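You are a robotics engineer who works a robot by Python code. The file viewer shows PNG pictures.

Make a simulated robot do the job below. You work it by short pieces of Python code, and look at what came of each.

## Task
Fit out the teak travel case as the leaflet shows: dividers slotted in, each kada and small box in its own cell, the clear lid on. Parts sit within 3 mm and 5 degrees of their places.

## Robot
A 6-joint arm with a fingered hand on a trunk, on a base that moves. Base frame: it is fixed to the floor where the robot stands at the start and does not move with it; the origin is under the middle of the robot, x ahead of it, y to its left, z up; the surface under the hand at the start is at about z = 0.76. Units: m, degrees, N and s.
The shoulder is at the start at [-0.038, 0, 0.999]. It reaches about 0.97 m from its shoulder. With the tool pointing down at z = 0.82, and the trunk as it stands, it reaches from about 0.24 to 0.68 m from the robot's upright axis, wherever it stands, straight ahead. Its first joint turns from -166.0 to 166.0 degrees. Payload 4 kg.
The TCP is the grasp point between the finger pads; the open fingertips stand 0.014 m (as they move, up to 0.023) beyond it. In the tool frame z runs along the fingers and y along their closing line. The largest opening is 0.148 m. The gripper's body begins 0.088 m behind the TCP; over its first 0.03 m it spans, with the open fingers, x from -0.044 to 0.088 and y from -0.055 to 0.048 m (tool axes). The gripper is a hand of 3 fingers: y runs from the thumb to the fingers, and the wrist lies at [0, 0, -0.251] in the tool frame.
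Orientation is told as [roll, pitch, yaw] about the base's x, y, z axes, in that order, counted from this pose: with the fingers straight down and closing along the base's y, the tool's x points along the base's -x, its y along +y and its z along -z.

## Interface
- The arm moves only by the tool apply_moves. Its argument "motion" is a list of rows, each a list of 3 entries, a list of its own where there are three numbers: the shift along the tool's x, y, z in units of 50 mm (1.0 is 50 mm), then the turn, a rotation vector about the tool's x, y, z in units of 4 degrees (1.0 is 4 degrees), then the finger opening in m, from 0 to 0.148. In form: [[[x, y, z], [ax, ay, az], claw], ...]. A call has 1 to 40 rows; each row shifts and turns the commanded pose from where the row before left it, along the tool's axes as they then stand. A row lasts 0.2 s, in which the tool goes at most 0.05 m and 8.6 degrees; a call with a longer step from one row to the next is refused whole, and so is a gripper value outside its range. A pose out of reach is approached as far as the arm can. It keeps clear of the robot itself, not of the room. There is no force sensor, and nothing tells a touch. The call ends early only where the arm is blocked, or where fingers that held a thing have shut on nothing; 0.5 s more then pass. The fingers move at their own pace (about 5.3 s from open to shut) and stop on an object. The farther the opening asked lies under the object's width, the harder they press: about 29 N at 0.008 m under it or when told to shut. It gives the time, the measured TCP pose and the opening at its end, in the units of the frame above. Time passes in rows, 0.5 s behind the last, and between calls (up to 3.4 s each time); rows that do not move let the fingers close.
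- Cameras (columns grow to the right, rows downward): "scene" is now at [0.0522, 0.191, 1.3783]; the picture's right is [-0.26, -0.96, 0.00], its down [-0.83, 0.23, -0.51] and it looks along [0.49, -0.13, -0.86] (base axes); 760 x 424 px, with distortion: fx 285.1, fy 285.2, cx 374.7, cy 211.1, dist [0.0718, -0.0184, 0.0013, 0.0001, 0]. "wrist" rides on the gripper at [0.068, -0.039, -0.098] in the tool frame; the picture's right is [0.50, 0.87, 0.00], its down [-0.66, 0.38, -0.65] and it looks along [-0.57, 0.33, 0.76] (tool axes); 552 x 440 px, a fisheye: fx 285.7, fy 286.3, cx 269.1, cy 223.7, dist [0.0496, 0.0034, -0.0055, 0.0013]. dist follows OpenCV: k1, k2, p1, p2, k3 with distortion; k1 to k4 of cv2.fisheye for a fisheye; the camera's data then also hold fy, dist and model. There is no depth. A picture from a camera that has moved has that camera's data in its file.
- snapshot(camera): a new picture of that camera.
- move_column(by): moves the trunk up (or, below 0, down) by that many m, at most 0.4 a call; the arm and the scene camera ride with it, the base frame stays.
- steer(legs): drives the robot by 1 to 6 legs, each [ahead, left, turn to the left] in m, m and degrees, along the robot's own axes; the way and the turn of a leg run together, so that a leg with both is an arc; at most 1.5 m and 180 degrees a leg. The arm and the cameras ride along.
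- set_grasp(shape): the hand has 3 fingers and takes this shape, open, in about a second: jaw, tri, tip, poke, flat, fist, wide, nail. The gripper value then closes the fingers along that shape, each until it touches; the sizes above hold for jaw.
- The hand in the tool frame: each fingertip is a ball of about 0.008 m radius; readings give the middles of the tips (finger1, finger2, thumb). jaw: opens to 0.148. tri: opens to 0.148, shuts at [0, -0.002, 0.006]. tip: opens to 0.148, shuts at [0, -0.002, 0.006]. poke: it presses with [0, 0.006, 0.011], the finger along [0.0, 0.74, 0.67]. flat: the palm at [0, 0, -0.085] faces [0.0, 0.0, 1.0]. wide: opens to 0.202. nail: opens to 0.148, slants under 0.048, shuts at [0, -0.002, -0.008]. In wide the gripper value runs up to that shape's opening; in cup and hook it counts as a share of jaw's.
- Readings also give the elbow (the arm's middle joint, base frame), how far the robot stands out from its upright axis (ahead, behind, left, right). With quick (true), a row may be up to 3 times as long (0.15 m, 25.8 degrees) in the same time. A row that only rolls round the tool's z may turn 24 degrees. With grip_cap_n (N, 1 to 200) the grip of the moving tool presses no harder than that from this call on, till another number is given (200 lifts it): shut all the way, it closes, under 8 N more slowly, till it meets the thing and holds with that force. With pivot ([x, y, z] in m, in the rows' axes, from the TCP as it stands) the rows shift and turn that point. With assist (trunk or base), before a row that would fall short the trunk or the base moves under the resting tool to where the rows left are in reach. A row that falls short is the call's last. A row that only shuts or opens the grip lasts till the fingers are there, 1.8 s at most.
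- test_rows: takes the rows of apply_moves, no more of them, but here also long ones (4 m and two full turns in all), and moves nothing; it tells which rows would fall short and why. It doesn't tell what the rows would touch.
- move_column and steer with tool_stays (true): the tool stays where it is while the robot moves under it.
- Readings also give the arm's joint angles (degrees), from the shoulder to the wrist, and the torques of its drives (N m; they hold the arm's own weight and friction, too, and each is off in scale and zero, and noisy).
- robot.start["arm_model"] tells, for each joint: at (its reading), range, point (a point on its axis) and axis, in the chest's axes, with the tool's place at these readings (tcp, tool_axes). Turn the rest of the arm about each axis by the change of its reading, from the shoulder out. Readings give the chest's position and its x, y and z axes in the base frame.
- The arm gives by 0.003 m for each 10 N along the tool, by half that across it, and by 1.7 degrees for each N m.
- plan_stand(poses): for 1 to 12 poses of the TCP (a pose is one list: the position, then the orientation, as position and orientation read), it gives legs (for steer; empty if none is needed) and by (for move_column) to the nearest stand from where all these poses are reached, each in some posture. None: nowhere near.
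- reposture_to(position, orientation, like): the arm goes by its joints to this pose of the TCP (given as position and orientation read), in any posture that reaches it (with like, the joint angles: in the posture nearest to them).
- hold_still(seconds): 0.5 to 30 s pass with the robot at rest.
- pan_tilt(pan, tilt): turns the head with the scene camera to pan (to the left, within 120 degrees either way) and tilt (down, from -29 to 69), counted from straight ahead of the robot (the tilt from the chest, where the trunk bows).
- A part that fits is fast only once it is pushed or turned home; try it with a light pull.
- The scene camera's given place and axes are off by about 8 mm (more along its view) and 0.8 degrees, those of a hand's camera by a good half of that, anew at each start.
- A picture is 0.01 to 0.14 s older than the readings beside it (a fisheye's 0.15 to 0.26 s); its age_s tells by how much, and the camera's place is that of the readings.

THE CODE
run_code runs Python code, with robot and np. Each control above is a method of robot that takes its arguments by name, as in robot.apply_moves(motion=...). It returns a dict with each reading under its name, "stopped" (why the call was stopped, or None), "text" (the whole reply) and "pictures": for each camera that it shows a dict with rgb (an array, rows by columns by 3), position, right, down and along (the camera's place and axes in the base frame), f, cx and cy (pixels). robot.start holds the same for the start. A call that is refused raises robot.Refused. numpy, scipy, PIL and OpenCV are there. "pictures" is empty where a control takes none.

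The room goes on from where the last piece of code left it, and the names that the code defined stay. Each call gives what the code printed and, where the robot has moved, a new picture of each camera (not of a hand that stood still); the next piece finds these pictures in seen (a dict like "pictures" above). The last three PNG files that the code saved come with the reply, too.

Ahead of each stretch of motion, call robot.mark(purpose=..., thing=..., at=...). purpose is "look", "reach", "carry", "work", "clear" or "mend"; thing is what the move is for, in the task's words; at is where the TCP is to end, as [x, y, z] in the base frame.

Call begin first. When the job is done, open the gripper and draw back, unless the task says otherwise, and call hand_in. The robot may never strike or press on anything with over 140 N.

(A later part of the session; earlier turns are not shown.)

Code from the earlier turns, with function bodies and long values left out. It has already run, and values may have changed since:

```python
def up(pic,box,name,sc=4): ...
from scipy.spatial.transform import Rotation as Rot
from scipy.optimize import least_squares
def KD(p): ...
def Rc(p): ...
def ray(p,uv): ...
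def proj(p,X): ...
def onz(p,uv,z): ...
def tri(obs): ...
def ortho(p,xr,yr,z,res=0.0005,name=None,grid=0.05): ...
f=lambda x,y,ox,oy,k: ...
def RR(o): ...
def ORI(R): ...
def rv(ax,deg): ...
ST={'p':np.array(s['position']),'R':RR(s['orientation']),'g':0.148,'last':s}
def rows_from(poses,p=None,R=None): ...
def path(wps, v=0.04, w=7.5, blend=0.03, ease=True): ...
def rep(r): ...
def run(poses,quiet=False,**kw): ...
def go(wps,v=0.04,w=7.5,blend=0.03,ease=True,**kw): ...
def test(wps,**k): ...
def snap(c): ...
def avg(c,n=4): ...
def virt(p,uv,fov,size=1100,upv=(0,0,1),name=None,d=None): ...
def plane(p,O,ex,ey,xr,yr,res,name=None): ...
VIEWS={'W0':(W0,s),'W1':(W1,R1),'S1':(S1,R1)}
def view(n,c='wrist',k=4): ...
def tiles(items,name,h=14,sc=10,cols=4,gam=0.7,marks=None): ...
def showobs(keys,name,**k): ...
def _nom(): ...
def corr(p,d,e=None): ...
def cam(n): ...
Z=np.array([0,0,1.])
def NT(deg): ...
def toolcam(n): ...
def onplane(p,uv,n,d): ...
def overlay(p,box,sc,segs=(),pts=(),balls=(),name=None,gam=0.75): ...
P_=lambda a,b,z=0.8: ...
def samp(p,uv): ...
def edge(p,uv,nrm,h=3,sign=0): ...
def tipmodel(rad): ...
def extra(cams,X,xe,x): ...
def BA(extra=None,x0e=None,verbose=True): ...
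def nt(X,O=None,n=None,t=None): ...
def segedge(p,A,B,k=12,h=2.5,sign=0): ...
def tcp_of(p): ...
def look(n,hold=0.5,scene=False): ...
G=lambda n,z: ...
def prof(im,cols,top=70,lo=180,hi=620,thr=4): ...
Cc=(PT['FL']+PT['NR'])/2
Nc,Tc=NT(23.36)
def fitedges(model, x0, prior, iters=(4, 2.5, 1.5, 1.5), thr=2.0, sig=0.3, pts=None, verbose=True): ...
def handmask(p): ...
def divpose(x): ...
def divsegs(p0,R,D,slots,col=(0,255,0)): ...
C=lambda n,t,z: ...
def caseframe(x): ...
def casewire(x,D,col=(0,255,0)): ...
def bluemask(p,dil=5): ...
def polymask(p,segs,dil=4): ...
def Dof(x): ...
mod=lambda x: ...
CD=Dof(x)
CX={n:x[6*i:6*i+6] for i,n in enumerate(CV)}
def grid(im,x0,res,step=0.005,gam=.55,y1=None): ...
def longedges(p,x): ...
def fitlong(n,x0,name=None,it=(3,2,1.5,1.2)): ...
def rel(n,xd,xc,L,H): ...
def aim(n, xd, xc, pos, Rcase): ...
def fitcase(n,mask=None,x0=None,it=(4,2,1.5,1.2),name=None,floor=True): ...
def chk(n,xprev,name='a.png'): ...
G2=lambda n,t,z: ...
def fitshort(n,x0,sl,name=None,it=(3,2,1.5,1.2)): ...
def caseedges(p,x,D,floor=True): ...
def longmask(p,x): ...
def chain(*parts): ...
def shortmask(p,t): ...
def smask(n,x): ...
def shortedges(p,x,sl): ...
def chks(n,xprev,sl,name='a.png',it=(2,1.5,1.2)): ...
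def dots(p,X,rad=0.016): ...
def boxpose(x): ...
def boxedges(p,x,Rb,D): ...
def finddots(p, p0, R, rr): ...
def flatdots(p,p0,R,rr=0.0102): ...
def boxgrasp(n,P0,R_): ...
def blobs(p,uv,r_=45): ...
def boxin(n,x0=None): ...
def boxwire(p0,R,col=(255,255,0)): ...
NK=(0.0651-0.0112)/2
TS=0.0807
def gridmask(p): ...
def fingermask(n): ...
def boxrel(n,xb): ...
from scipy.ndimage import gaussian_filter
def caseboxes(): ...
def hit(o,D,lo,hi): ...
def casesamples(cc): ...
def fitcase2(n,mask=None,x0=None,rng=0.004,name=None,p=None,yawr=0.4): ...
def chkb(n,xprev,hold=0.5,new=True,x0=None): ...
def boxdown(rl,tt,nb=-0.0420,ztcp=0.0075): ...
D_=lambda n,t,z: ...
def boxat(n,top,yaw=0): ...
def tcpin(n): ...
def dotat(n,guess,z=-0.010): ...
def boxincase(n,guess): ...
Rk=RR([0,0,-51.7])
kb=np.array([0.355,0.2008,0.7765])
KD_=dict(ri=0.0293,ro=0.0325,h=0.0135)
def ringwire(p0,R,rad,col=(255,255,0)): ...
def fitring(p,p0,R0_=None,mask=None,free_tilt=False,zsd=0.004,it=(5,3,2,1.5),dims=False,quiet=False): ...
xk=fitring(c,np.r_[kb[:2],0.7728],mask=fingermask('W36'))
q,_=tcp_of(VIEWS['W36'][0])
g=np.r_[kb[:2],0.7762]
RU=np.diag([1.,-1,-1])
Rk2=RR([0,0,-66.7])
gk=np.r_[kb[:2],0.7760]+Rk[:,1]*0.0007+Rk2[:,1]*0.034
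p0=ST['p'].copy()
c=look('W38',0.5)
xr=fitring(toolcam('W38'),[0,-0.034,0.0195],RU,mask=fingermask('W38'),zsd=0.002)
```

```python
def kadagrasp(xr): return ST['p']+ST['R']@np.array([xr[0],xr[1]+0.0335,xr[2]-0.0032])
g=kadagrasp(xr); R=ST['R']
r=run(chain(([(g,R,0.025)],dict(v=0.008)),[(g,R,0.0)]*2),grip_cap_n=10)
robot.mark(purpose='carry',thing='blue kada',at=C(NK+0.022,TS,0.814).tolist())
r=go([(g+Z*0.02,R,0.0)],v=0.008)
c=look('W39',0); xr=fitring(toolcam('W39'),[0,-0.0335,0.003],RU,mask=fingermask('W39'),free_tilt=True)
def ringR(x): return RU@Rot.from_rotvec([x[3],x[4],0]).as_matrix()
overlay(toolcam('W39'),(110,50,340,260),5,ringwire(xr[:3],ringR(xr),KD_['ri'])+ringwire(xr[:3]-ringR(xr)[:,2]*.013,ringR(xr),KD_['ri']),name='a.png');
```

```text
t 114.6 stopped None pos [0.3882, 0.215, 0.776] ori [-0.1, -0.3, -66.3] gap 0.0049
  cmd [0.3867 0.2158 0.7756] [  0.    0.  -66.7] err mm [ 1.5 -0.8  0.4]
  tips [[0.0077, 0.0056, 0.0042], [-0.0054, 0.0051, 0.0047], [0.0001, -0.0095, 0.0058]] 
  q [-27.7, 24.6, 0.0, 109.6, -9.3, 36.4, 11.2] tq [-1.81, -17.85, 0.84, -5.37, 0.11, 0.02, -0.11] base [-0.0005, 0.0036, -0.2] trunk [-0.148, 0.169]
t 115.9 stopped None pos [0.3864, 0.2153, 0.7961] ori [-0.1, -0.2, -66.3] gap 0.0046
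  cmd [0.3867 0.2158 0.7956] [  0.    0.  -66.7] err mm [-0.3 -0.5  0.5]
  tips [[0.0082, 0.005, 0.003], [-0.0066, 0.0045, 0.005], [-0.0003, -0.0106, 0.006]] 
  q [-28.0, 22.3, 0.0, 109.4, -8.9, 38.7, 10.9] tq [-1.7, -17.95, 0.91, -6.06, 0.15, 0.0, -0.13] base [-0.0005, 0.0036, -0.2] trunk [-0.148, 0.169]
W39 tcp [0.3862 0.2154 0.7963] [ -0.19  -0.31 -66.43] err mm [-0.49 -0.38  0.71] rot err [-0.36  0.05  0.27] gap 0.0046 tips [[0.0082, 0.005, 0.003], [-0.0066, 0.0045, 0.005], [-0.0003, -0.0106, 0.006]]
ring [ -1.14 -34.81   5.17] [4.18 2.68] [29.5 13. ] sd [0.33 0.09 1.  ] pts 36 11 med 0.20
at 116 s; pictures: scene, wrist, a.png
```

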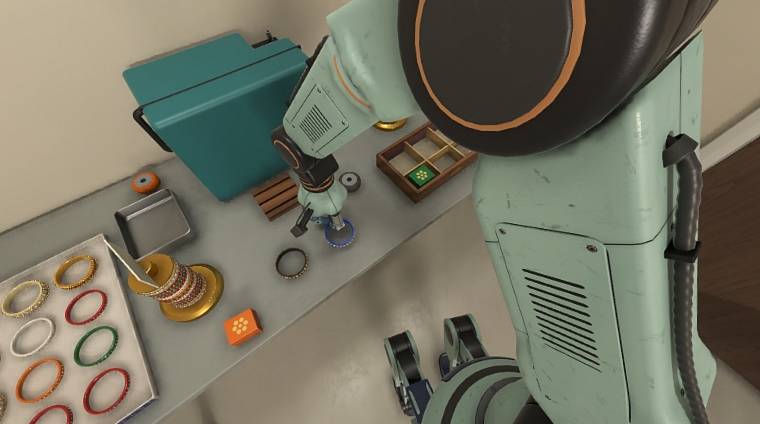

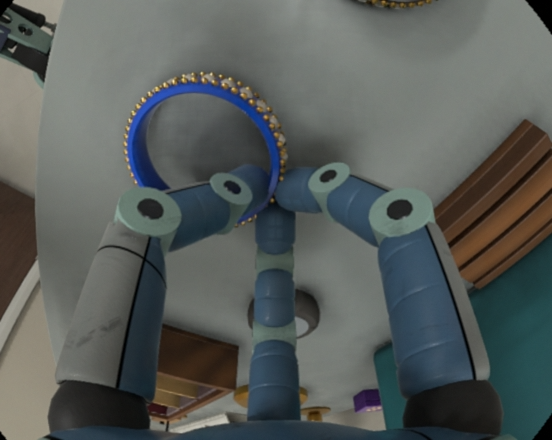

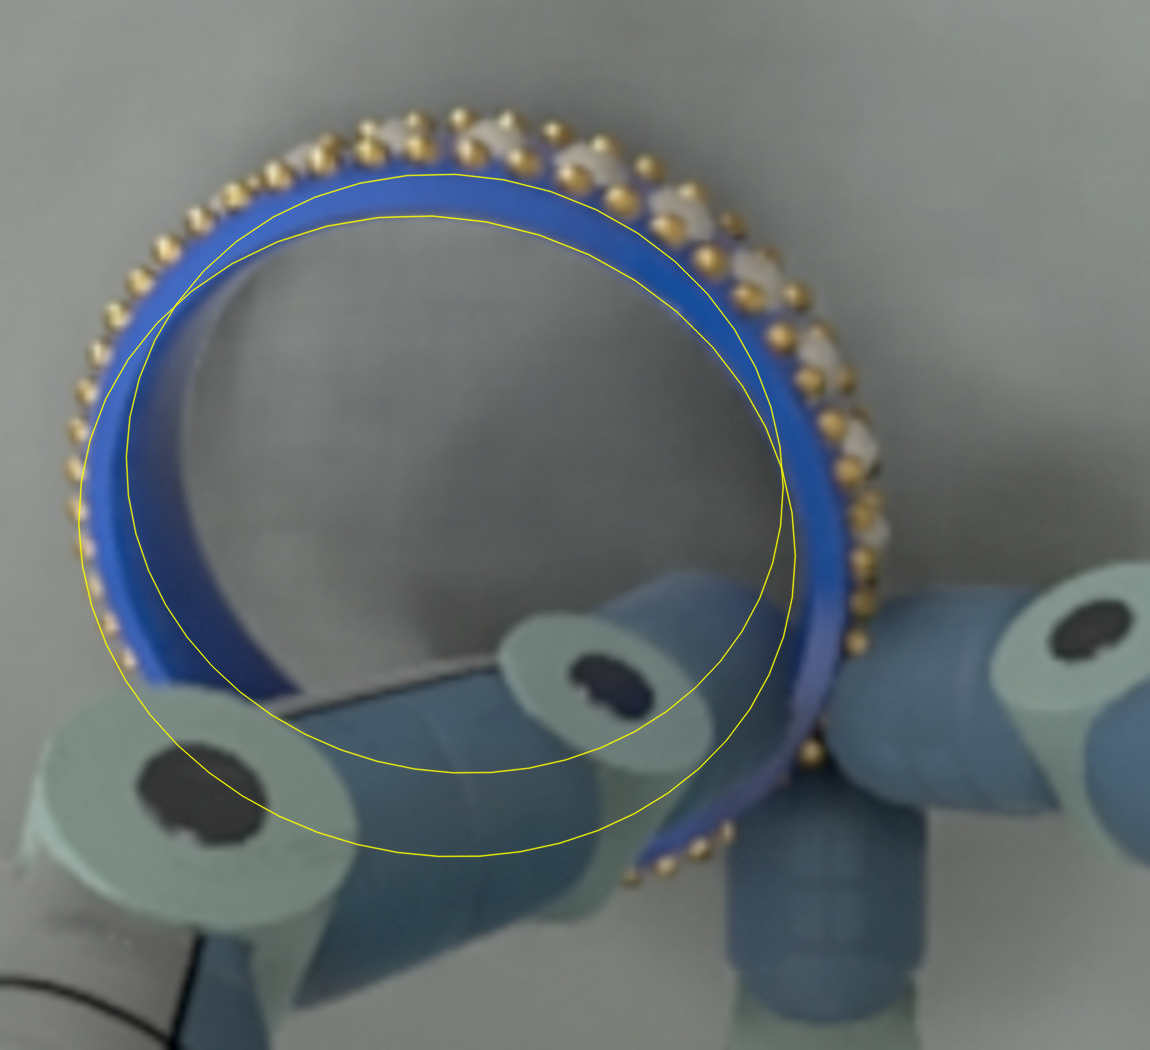

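```python
from scipy.ndimage import maximum_filter
def goldmap(p):
    a=p['rgb'].astype(np.float32); g=a[...,1]*1.0-a[...,2]*0.75+a[...,0]*0.0
    return gaussian_filter(g,1.0)-gaussian_filter(g,3.0)
def beads(p,mask=None,thr=3):
    g=goldmap(p); pk=(g==maximum_filter(g,5))&(g>thr); pk[:2]=pk[-2:]=False; pk[:,:2]=pk[:,-2:]=False
    if mask is not None: pk&=~mask
    v,u_=np.nonzero(pk); du=.5*(g[v,u_-1]-g[v,u_+1])/(g[v,u_-1]-2*g[v,u_]+g[v,u_+1]); dv=.5*(g[v-1,u_]-g[v+1,u_])/(g[v-1,u_]-2*g[v,u_]+g[v+1,u_]); return np.c_[u_+du,v+dv]
p=toolcam('W38'); B=beads(p); o38=np.array([1.02,-33.13,19.58])/1000
Y=onplane(p,B,np.array([0,0,1.]),o38[2]+0.002)-o38; rad=np.hypot(Y[:,0],Y[:,1]); an=np.degrees(np.arctan2(Y[:,1],Y[:,0])); k=(rad>.031)&(rad<.036); o=np.argsort(an[k]); print(np.c_[an[k][o],rad[k][o]*1000].round(1).tolist())
xr=fitring(toolcam('W39'),[0,-0.030,0.007],RU@rv([1,0,0],-10),mask=fingermask('W39'),free_tilt=True)
```

```text
[[-143.0, 35.2], [-136.7, 35.1], [-129.8, 35.0], [-123.3, 34.9], [-117.0, 34.7], [-110.7, 34.6], [-104.1, 34.5], [-97.6, 34.5], [-91.3, 34.3], [-84.9, 34.2], [-78.4, 34.1], [-72.1, 34.1], [-65.7, 34.0], [-59.5, 34.0], [-52.5, 33.9], [-46.2, 34.0], [-39.7, 33.8], [-33.3, 33.7], [-26.8, 33.7], [-23.8, 35.9], [-20.1, 33.7], [-13.7, 33.6], [-12.5, 35.9], [-7.1, 33.5], [-1.1, 36.0], [-0.6, 33.5], [4.7, 35.8], [6.4, 33.6], [10.3, 35.8], [13.0, 33.5], [19.4, 33.7], [26.1, 33.7], [32.7, 33.7], [39.4, 34.0], [45.5, 33.9], [52.3, 34.1], [58.5, 34.2], [64.9, 34.3], [71.6, 34.2], [78.0, 34.5], [84.3, 34.6], [90.9, 34.7], [97.4, 34.8], [103.2, 34.8], [109.9, 34.9], [116.3, 35.1], [123.0, 35.4], [128.9, 35.4], [135.0, 35.4], [141.6, 35.5], [148.0, 35.4]]
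ring [  1.2  -30.21   5.34] [ 4.37 -4.01] [29.5 13. ] sd [0.6  0.13 2.02] pts 21 10 med 0.35
at 116 s; pictures: none, as the robot has not moved
```

```python
from scipy.spatial import cKDTree
RB=0.0339; NBD=56
def fitbeads(p,p0,Rb=None,mask=None,tilt=0.2,span=0.005,zspan=0.004,name=None,zsd=0.01,quiet=False):
    Rb=np.eye(3) if Rb is None else Rb; B=beads(p,mask); tr=cKDTree(B); th=np.arange(NBD)*2*np.pi/NBD; g=goldmap(p); p0=np.array(p0,float)
    Rof=lambda x:Rb@Rot.from_rotvec([x[3],x[4],0]).as_matrix()
    P=lambda x:proj(p,x[:3]+RB*np.c_[np.cos(th+x[5]),np.sin(th+x[5]),0*th]@Rof(x).T)
    rs=np.random.RandomState(0); X0=np.c_[p0+rs.uniform(-1,1,(2500,3))*[span,span,zspan],rs.uniform(-tilt,tilt,(2500,2)),rs.uniform(0,2*np.pi/NBD,2500)]
    sc=[np.exp(-tr.query(P(x))[0]**2/5).sum() for x in X0]; best=None
    for x in X0[np.argsort(sc)[-14:]]:
        for lim in(3,2.5,2,1.5,1.2):
            d,i=tr.query(P(x)); ok=d<lim
            if ok.sum()<6: break
            o=least_squares(lambda x:np.r_[(P(x)[ok]-B[i[ok]]).ravel()/.35,(x[:3]-p0)/[.02,.02,zsd],x[3:5]/max(tilt,.002)],x,x_scale=[1e-3]*3+[.03]*3,loss='soft_l1',max_nfev=12); x=o.x
        s_=np.exp(-tr.query(P(x))[0]**2/.8).sum()
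        if best is None or s_>best[0]: best=(s_,x,ok.sum(),np.sqrt(np.diag(np.linalg.pinv(o.jac.T@o.jac))))
    s_,x,k,sd=best
    if not quiet: print('beads',(x[:3]*1000).round(2),np.degrees(x[3:5]).round(2),'sd',(sd[:3]*1000).round(2),np.degrees(sd[3:5]).round(2),'n',k,'score %.1f'%s_)
    if name:
        uv=P(x); lo=np.maximum(uv.min(0).astype(int)-25,0); hi=uv.max(0).astype(int)+25
        overlay(p,(*lo,*hi),5,ringwire(x[:3],Rof(x),KD_['ri'])+ringwire(x[:3]-Rof(x)[:,2]*.0127,Rof(x),KD_['ri']),pts=x[:3]+RB*np.c_[np.cos(th+x[5]),np.sin(th+x[5]),0*th]@Rof(x).T,name=name)
    return x[:3],Rof(x)
fitbeads(toolcam('W38'),o38,RU,tilt=0.05)
kp,kR=fitbeads(toolcam('W39'),[0,-0.031,0.007],RU,name='a.png'); print(kR[:,2])
```

```text
beads [  1.27 -33.09  19.61] [-0.54 -0.01] sd [0.06 0.03 0.12] [0.18 0.22] n 46 score 38.9
beads [ -0.75 -33.94   6.55] [-5.94 -0.83] sd [0.06 0.03 0.11] [0.17 0.21] n 39 score 33.3
[-0.0145 -0.1036 -0.9945]
at 116 s; pictures: a.png
```

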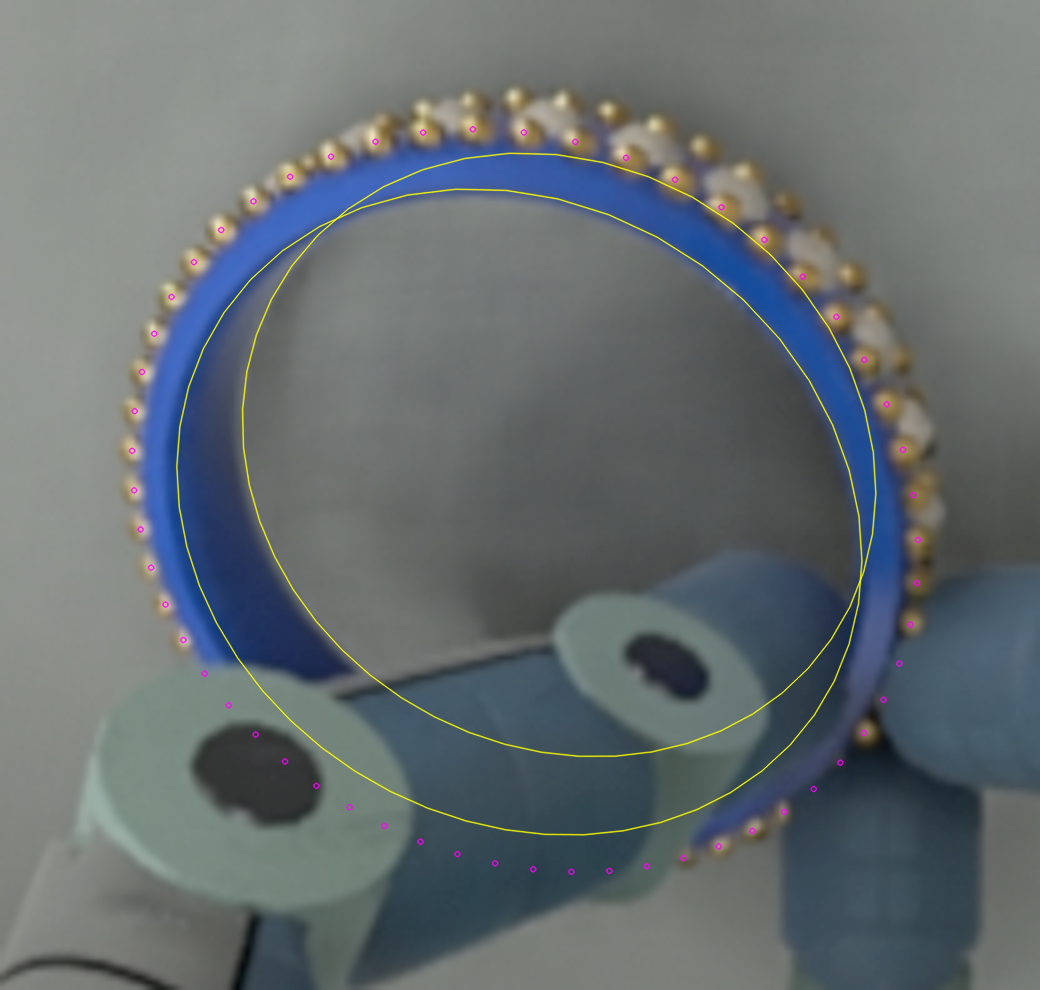

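```python
B0=np.c_[Nc,Tc,Z]
def kadaplan(kp,kR,roll,tt,dn=0.001,dz=0.0003,yaw=-90,verbose=True):
    Rt=RR([roll,0,yaw]); Rr=Rt@kR; up_=Rr[:,2]; dl=-(Z-up_*up_[2]); dl/=np.linalg.norm(dl); hd=np.r_[dl[:2],0]/np.linalg.norm(dl[:2])
    low=Rt@kp+dl*0.033-up_*0.0127; tq=np.array([NK+dn,tt,-CD['hf']+dz])+hd*0.033-low
    if verbose:
        lo,hi=caseboxes(); cl=[]
        for rad in(0.009,0.0155,0.018):
            m=1
            for d in tipmodel(1.):
                d=np.r_[d[:2],0]; J=[d*rad+[0,0,.006],d*np.interp(rad,[.008,.02],[.023,.0303])+[0,0,-.016],d*.049+[0,0,-.041]]
                for X in np.r_[np.linspace(J[0],J[1],12),np.linspace(J[1],J[2],12)]:
                    X=tq+Rt@X; m=min(m,np.linalg.norm(np.maximum(np.maximum(lo-X,X-hi),0),axis=1).min()-0.0085)
            cl.append(m)
        print('roll',roll,'ring tilt %.1f'%np.degrees(np.arccos(up_[2])),'tcp',(tq*1000).round(1),'finger clearance',(np.array(cl)*1000).round(1))
    return tq,Rt
for roll in(14,16,18,20,22): kadaplan(kp,kR,roll,TS)
```

```text
roll 14 ring tilt 20.0 tcp [53.  81.2 -2.1] finger clearance [-2.2 -5.4 -6.5]
roll 16 ring tilt 22.0 tcp [51.6 81.2 -0.1] finger clearance [-0.9 -3.5 -4.2]
roll 18 ring tilt 24.0 tcp [50.2 81.2  1.9] finger clearance [ 1.  -1.1 -1.6]
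roll 20 ring tilt 26.0 tcp [48.7 81.2  3.8] finger clearance [3.2 1.5 1. ]
roll 22 ring tilt 28.0 tcp [47.2 81.1  5.6] finger clearance [5.5 4.  3.5]
at 116 s; pictures: none, as the robot has not moved
```

```python
tq,Rt=kadaplan(kp,kR,20,TS); Rw_=B0@Rt; h=Cc+B0@tq+Z*0.036+Tc*0.0008+Nc*0.0006; print(h,ORI(Rw_))
wp=[(np.r_[ST['p'][:2],0.862]-Tc*0.02,RR([6,0,-66.7]),0.0),(h+Z*0.03+Tc*0.01,Rw_,0.0),(h,Rw_,0.0)]
test(wp+[(h-Z*0.036,Rw_,0.0)],v=0.03)
r=go(wp,v=0.028,blend=0.025)
def kadarel(n,kp,kR):
    q,R=tcp_of(VIEWS[n][0]); O,B=caseframe(CX[n]); Rt=B.T@R; tq=B.T@(q-O); up_=(Rt@kR)[:,2]; dl=-(Z-up_*up_[2]); dl/=np.linalg.norm(dl)
    print('tcp',(tq*1000).round(2),'top centre',((tq+Rt@kp)*1000).round(2),'low edge',((tq+Rt@kp+dl*.033-up_*.0127)*1000).round(2),'tilt %.1f'%np.degrees(np.arccos(up_[2]))); return tq,Rt
def ringmask(n,kp,kR): return polymask(toolcam(n),ringwire(kp,kR,0.036)[::3]+ringwire(kp-kR[:,2]*.013,kR,0.036)[::3])
def chkk(n,kp,kR,hold=0.5,x0=None):
    c=look(n,hold); kp,kR=fitbeads(toolcam(n),kp,kR,tilt=0.08,span=0.003,zspan=0.003); fitcase2(n,fingermask(n)|ringmask(n,kp,kR),name='a.png',x0=x0); return kp,kR,kadarel(n,kp,kR)
kp,kR,(tq0,Rt0)=chkk('W40',kp,kR)
```

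```text
roll 20 ring tilt 26.0 tcp [48.7 81.2  3.8] finger clearance [3.2 1.5 1. ]
[0.5271 0.0086 0.8477] [ 20.     0.   -66.64]
every row is in reach
fingertips at the last pose, as now bent (base frame): [[0.53, 0.017, 0.81], [0.535, 0.004, 0.809], [0.52, 0.004, 0.803]]
t 119.0 stopped None pos [0.5262, 0.0072, 0.8483] ori [19.9, -0.1, -66.6] gap 0.0043
  cmd [0.5271 0.0086 0.8477] [ 20.     0.   -66.64] err mm [-0.9 -1.4  0.6]
  tips [[0.0081, 0.0036, 0.005], [-0.007, 0.0037, 0.0049], [-0.0003, -0.0106, 0.006]] 
  q [3.3, 18.4, 0.0, 106.1, 20.6, 27.6, -43.5] tq [-0.52, -18.24, 0.82, -6.06, 0.12, -0.43, -0.05] base [-0.0005, 0.0036, -0.2] trunk [-0.148, 0.169]
W40 tcp [0.5264 0.0081 0.8475] [ 19.9   -0.1  -66.49] err mm [-0.75 -0.49 -0.2 ] rot err [-0.13  0.05  0.15] gap 0.0042 tips [[0.0081, 0.0036, 0.005], [-0.007, 0.0037, 0.0049], [-0.0003, -0.0106, 0.006]]
beads [ -1.13 -34.45   6.93] [0.89 0.7 ] sd [0.07 0.04 0.14] [0.23 0.25] n 36 score 28.9
case W40 [ 0.73  0.59 -0.   -0.18  0.07 -0.15] [0.05 0.05 0.08 0.05 0.05 0.02] pts 200 med res 0.18
tcp [47.44 81.21 39.89] top centre [17.44 79.95 21.62] low edge [-7.09 79.62 -3.85] tilt 25.0
at 120 s; pictures: scene, wrist, a.png
```

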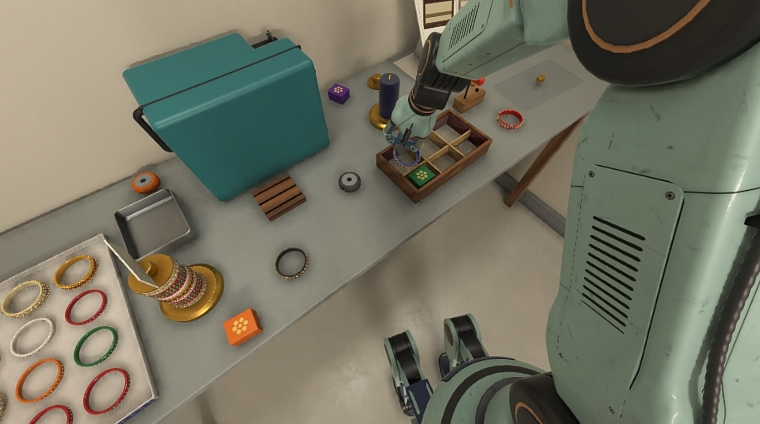

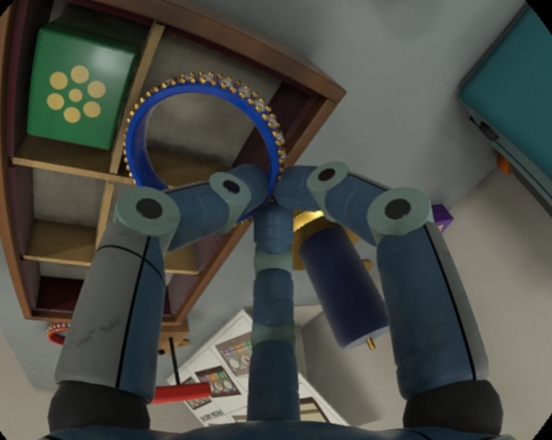

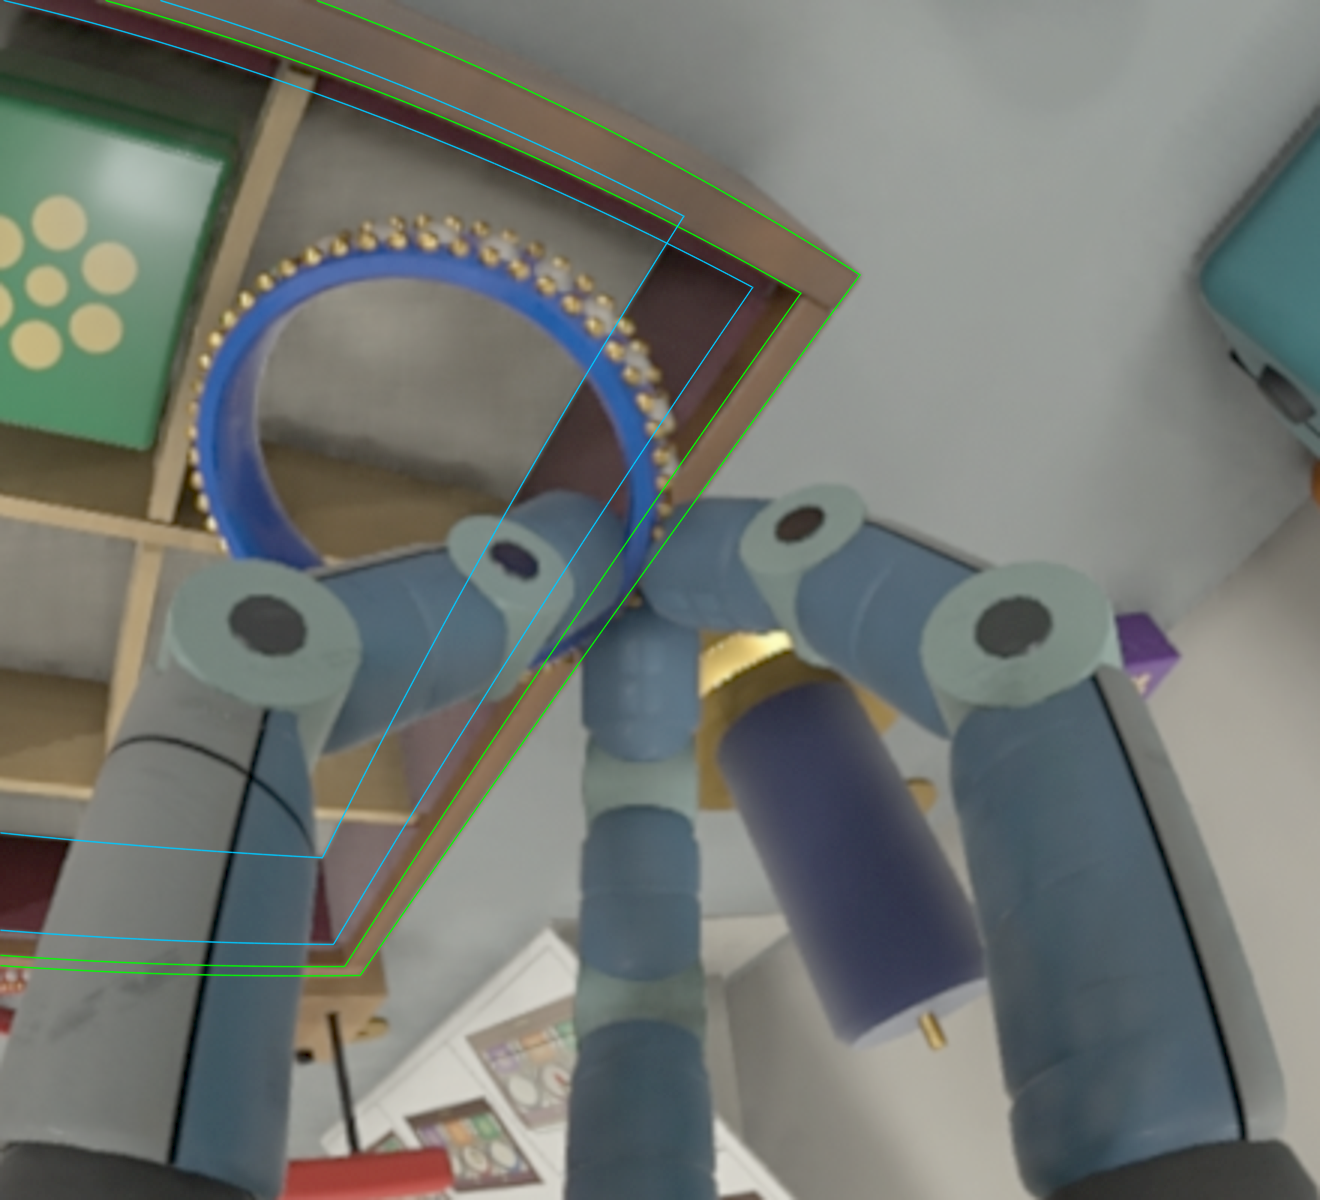

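```python
boxincase('W40',(-0.0385,TS,-0.010))
tq,Rt=kadaplan(kp,kR,21.5,TS,dn=0.0027)
q=ST['p']+B0@(tq-tq0); R=B0@Rt@Rt0.T@B0.T@ST['R']; print(q,ORI(R))
r=go([(q+Z*0.0335,R,0.0),(q,R,0.0)],v=0.007,w=3,blend=0.002)
kp1,kR1,(tq1,Rt1)=chkk('W41',kp,kR,hold=0)
```

```text
W40 box at [-38.82  79.86 -10.  ] by scale [-38.85  79.77 -10.18] yaw 0.16 dots 7
roll 21.5 ring tilt 26.5 tcp [50.  81.8  5.3] finger clearance [3.1 1.7 0.7]
[0.5292 0.0102 0.8132] [ 21.5254  -0.0716 -66.9464]
t 121.2 stopped None pos [0.5288, 0.0092, 0.8143] ori [21.6, -0.1, -66.9] gap 0.0042
  cmd [0.5292 0.0102 0.8132] [ 21.5254  -0.0716 -66.9464] err mm [-0.4 -1.   1.1]
  tips [[0.0081, 0.0036, 0.005], [-0.007, 0.0037, 0.0049], [-0.0003, -0.0106, 0.006]] 
  q [3.2, 21.7, 0.0, 108.1, 27.7, 21.6, -50.5] tq [-0.15, -18.45, 0.78, -5.85, 0.23, -0.42, -0.11] base [-0.0005, 0.0036, -0.2] trunk [-0.148, 0.169]
W41 tcp [0.5288 0.0109 0.8142] [ 21.51  -0.14 -66.88] err mm [-0.39  0.77  1.02] rot err [-0.07 -0.01  0.07] gap 0.0042 tips [[0.0081, 0.0036, 0.005], [-0.007, 0.0037, 0.0049], [-0.0003, -0.0106, 0.006]]
beads [ -1.27 -34.32   6.95] [-0.26  0.42] sd [0.07 0.03 0.11] [0.17 0.22] n 40 score 30.2
case W41 [ 1.17  1.25 -2.77 -0.33  0.22 -0.13] [0.05 0.07 0.08 0.06 0.05 0.03] pts 153 med res 0.21
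tcp [50.42 82.2   9.66] top centre [21.12 81.04 -9.51] low edge [ -2.5   81.19 -35.82] tilt 27.0
at 121 s; pictures: scene, wrist, a.png
```

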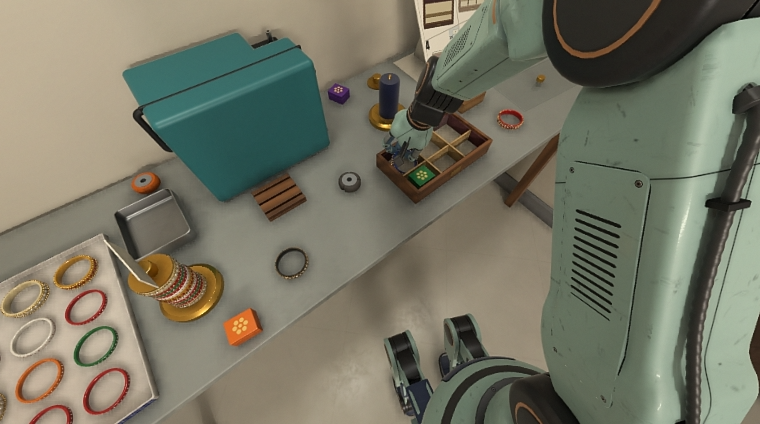

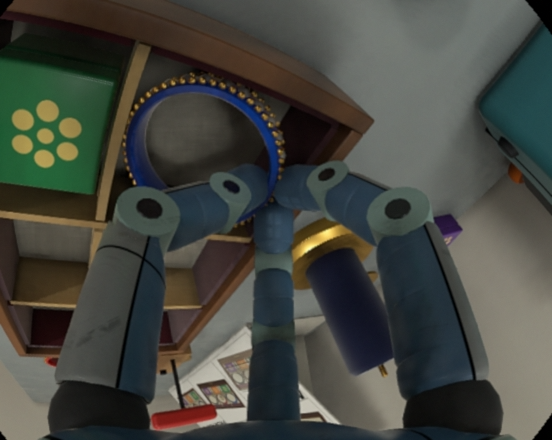

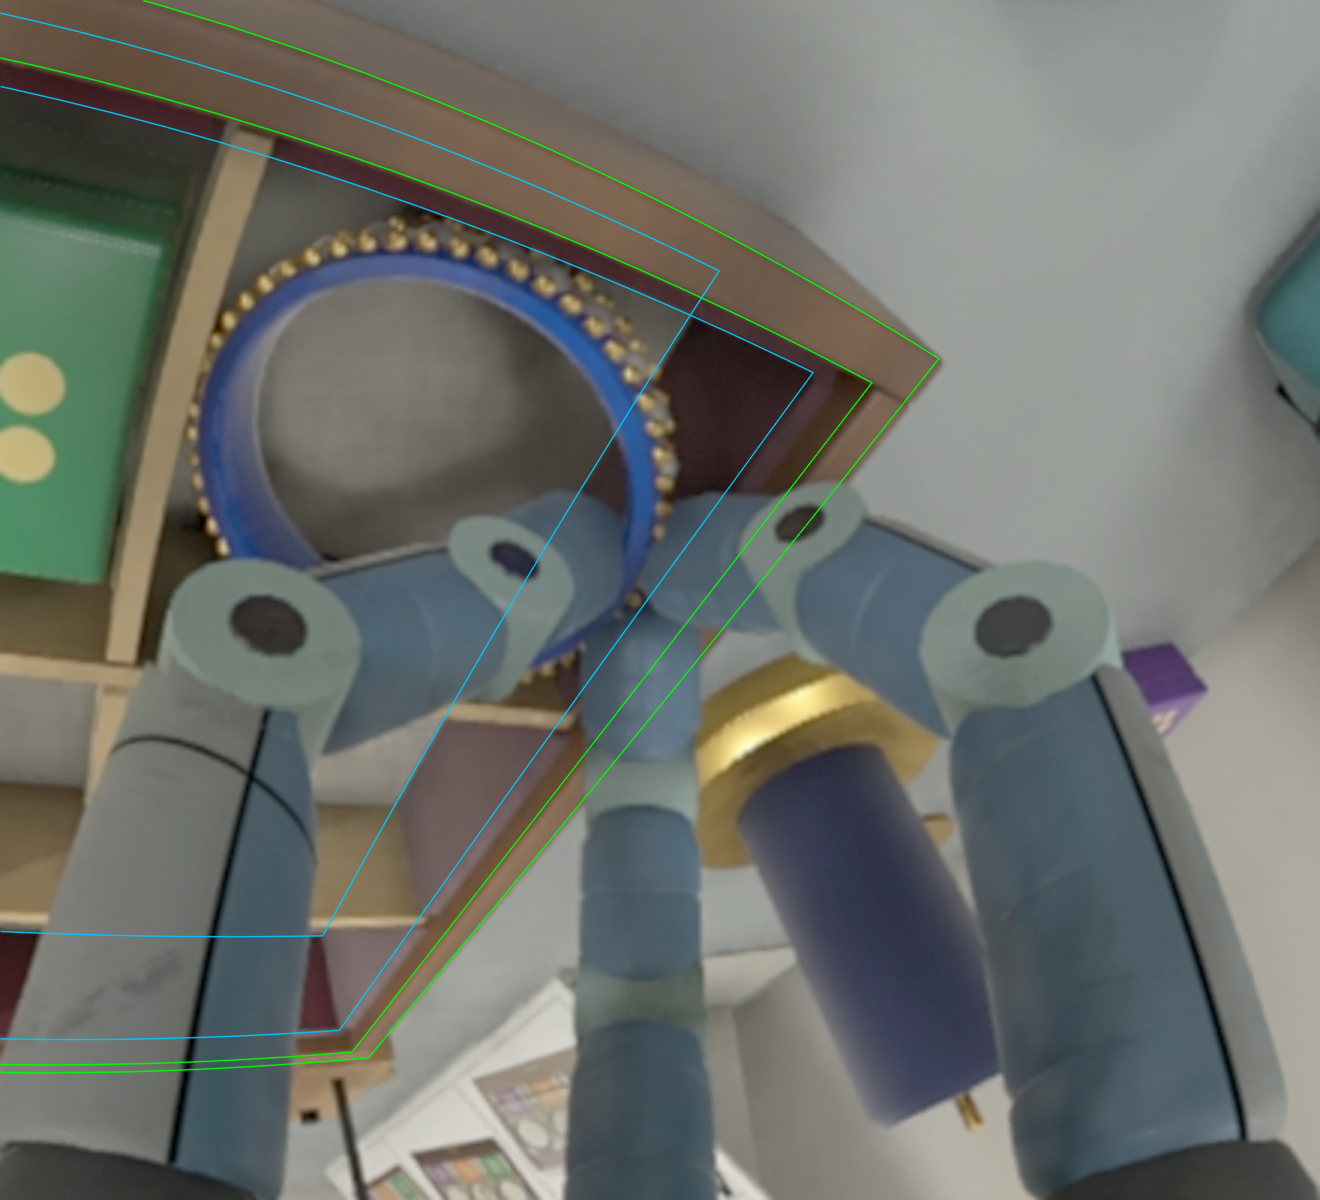

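```python
kp1,kR1,(tq1,Rt1)=chkk('W41',kp,kR)
d=tq-tq1; d[2]-=0.0003; print(d*1000); assert np.abs(d).max()<0.005
q=ST['p']+B0@d
r=run([(q,R,0.0),(q,R,0.016)])
c=look('W42',0.5); fitcase2('W42',fingermask('W42'))
def kadaincase(n,tt,name='b.png',guess=None):
    O,B=caseframe(CX[n]); P,Rr=fitbeads(cam(n),O+B@np.array([NK,tt,-0.0275] if guess is None else guess),B,tilt=0.02,span=0.005,zspan=0.001,name=name)
    e=B.T@(P-O); print('kada at',(e*1000).round(2),'off',((e[:2]-[NK,tt])*1000).round(2)); return e
e=kadaincase('W42',TS)
```

```text
W41 tcp [0.5288 0.0109 0.8143] [ 21.51  -0.15 -66.87] err mm [-0.49  0.77  1.13] rot err [-0.08 -0.01  0.08] gap 0.0042 tips [[0.0081, 0.0036, 0.005], [-0.007, 0.0037, 0.0049], [-0.0003, -0.0106, 0.006]]
beads [ -1.28 -34.32   7.03] [-0.14  0.35] sd [0.07 0.04 0.13] [0.19 0.23] n 37 score 28.7
case W41 [ 0.98  1.51  0.19 -0.14  0.18 -0.19] [0.05 0.08 0.07 0.07 0.05 0.03] pts 153 med res 0.20
tcp [50.46 82.07  6.49] top centre [ 21.17  80.81 -12.72] low edge [ -2.52  81.03 -38.97] tilt 26.9
[-0.4578 -0.2866 -1.4703]
t 123.0 stopped None pos [0.5303, 0.0088, 0.8126] ori [21.6, -0.1, -66.9] gap 0.017
  cmd [0.5289 0.0097 0.8117] [ 21.5254  -0.0716 -66.9464] err mm [ 1.4 -0.9  0.9]
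  tips [[0.013, 0.0074, 0.0049], [-0.0129, 0.0084, 0.0044], [0.0008, -0.0163, 0.0064]] 
  q [3.3, 21.8, 0.0, 108.2, 28.1, 21.4, -51.0] tq [0.01, -18.09, 0.71, -5.98, 0.19, -0.32, -0.06] base [-0.0005, 0.0036, -0.2] trunk [-0.148, 0.169]
W42 tcp [0.5291 0.009  0.8132] [ 21.55  -0.2  -66.93] err mm [ 0.17 -0.73  1.52] rot err [-0.1  -0.08  0.01] gap 0.0168 tips [[0.0126, 0.0082, 0.0063], [-0.013, 0.008, 0.0066], [0.0008, -0.0163, 0.0064]]
case W42 [ 0.74  0.01  0.52 -0.47  0.04  0.04] [0.05 0.06 0.07 0.05 0.04 0.02] pts 177 med res 0.20
beads [509.21  -2.67 780.17] [-0.47 -0.56] sd [0.08 0.05 0.13] [0.23 0.18] n 37 score 30.9
kada at [ 27.74  78.9  -27.64] off [ 0.79 -1.8 ]
at 124 s; pictures: scene, wrist, a.png, b.png
```

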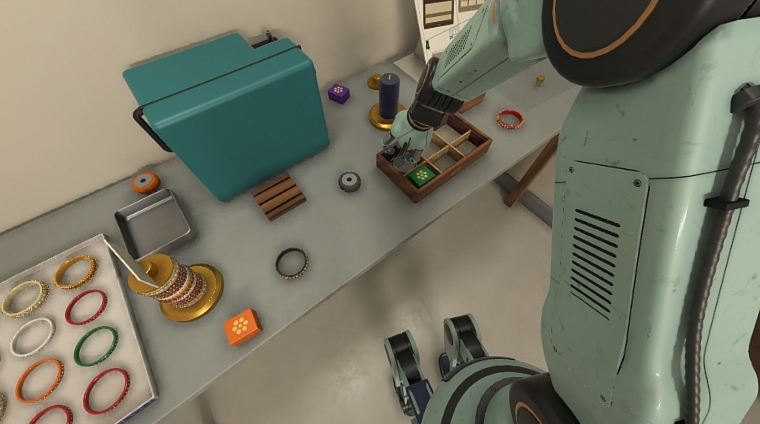

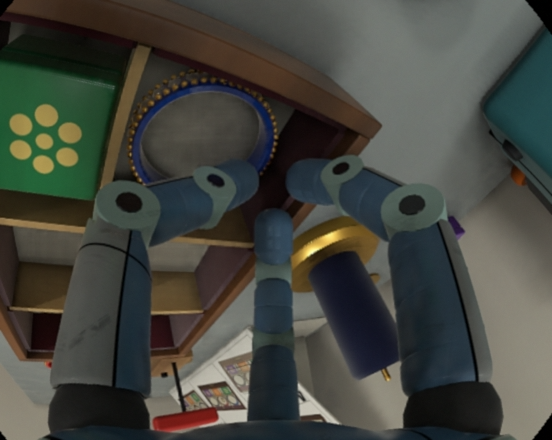

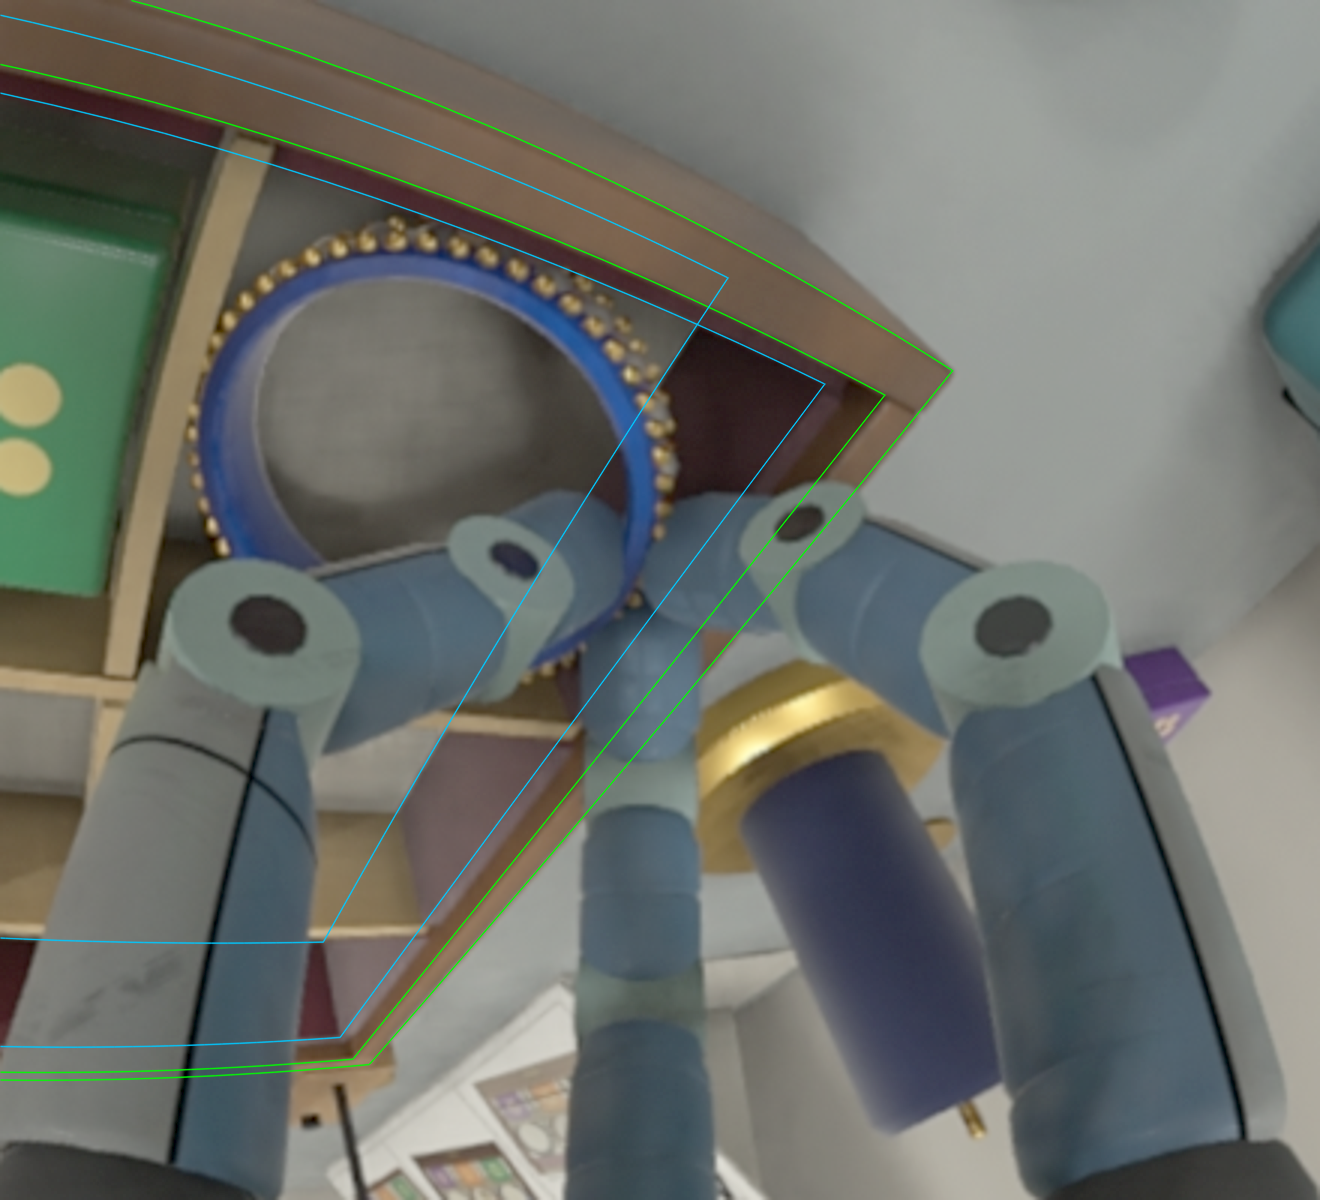

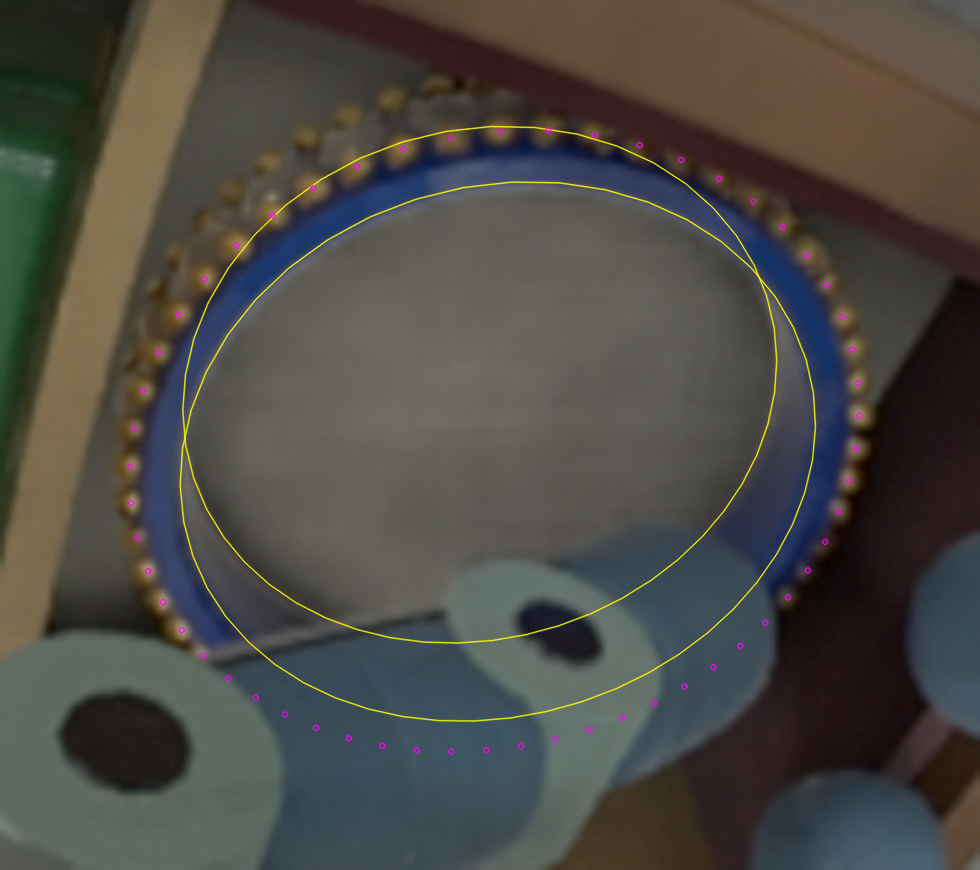

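```python
Pb,_=fitbeads(cam('W36'),[0.3205,0.3157,0.7728],tilt=0.01,span=0.004,zspan=0.001,zsd=0.0005)
gk=np.r_[Pb[:2],0.7760]+Rk2[:,1]*0.0335; print(gk); assert np.linalg.norm(Pb[:2]-[0.3205,0.3157])<0.005
p0=ST['p'].copy()
robot.mark(purpose='clear',thing='blue kada',at=(p0+Z*0.025).tolist())
r=go([(p0+Z*0.025-Nc*0.003,ST['R'],0.016)],v=0.02,quiet=True)
robot.mark(purpose='reach',thing='black kada',at=gk.tolist())
r=go([(p0+Z*0.045+Tc*0.03-Nc*0.01,RR([18,0,-66.7]),0.025),(gk+Z*0.06-Tc*0.012,Rk2,0.025),(gk+Z*0.022,Rk2,0.025)],v=0.036,blend=0.03)
c=look('W43'); kp,kR=fitbeads(toolcam('W43'),[0,-0.0335,0.025],RU,tilt=0.02,span=0.005,zspan=0.002,name='a.png')
```

```text
beads [320.68 317.12 770.37] [0.77 0.99] sd [0.13 0.2  0.34] [0.19 0.31] n 30 score 28.5
[0.3514 0.3304 0.776 ]
t 127.7 stopped None pos [0.3509, 0.3294, 0.7982] ori [-0.1, -0.2, -66.7] gap 0.0256
  cmd [0.3514 0.3304 0.798 ] [  0.    0.  -66.7] err mm [-0.5 -1.   0.2]
  tips [[0.0178, 0.0101, 0.006], [-0.018, 0.0113, 0.0065], [-0.0006, -0.0198, 0.006]] 
  q [-41.7, 27.3, 0.0, 102.1, -11.3, 42.8, 26.2] tq [-2.75, -19.07, 0.96, -5.53, 0.2, -0.15, -0.18] base [-0.0005, 0.0036, -0.2] trunk [-0.148, 0.169]
W43 tcp [0.3515 0.3304 0.7988] [  0.03  -0.13 -66.66] err mm [0.01 0.08 0.77] rot err [-0.11 -0.08  0.04] gap 0.0256 tips [[0.0178, 0.0101, 0.006], [-0.018, 0.0113, 0.0065], [-0.0006, -0.0198, 0.006]]
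beads [  0.31 -33.48  26.01] [-0.39 -0.2 ] sd [0.06 0.03 0.13] [0.17 0.22] n 43 score 38.7
at 128 s; pictures: scene, wrist, a.png
```

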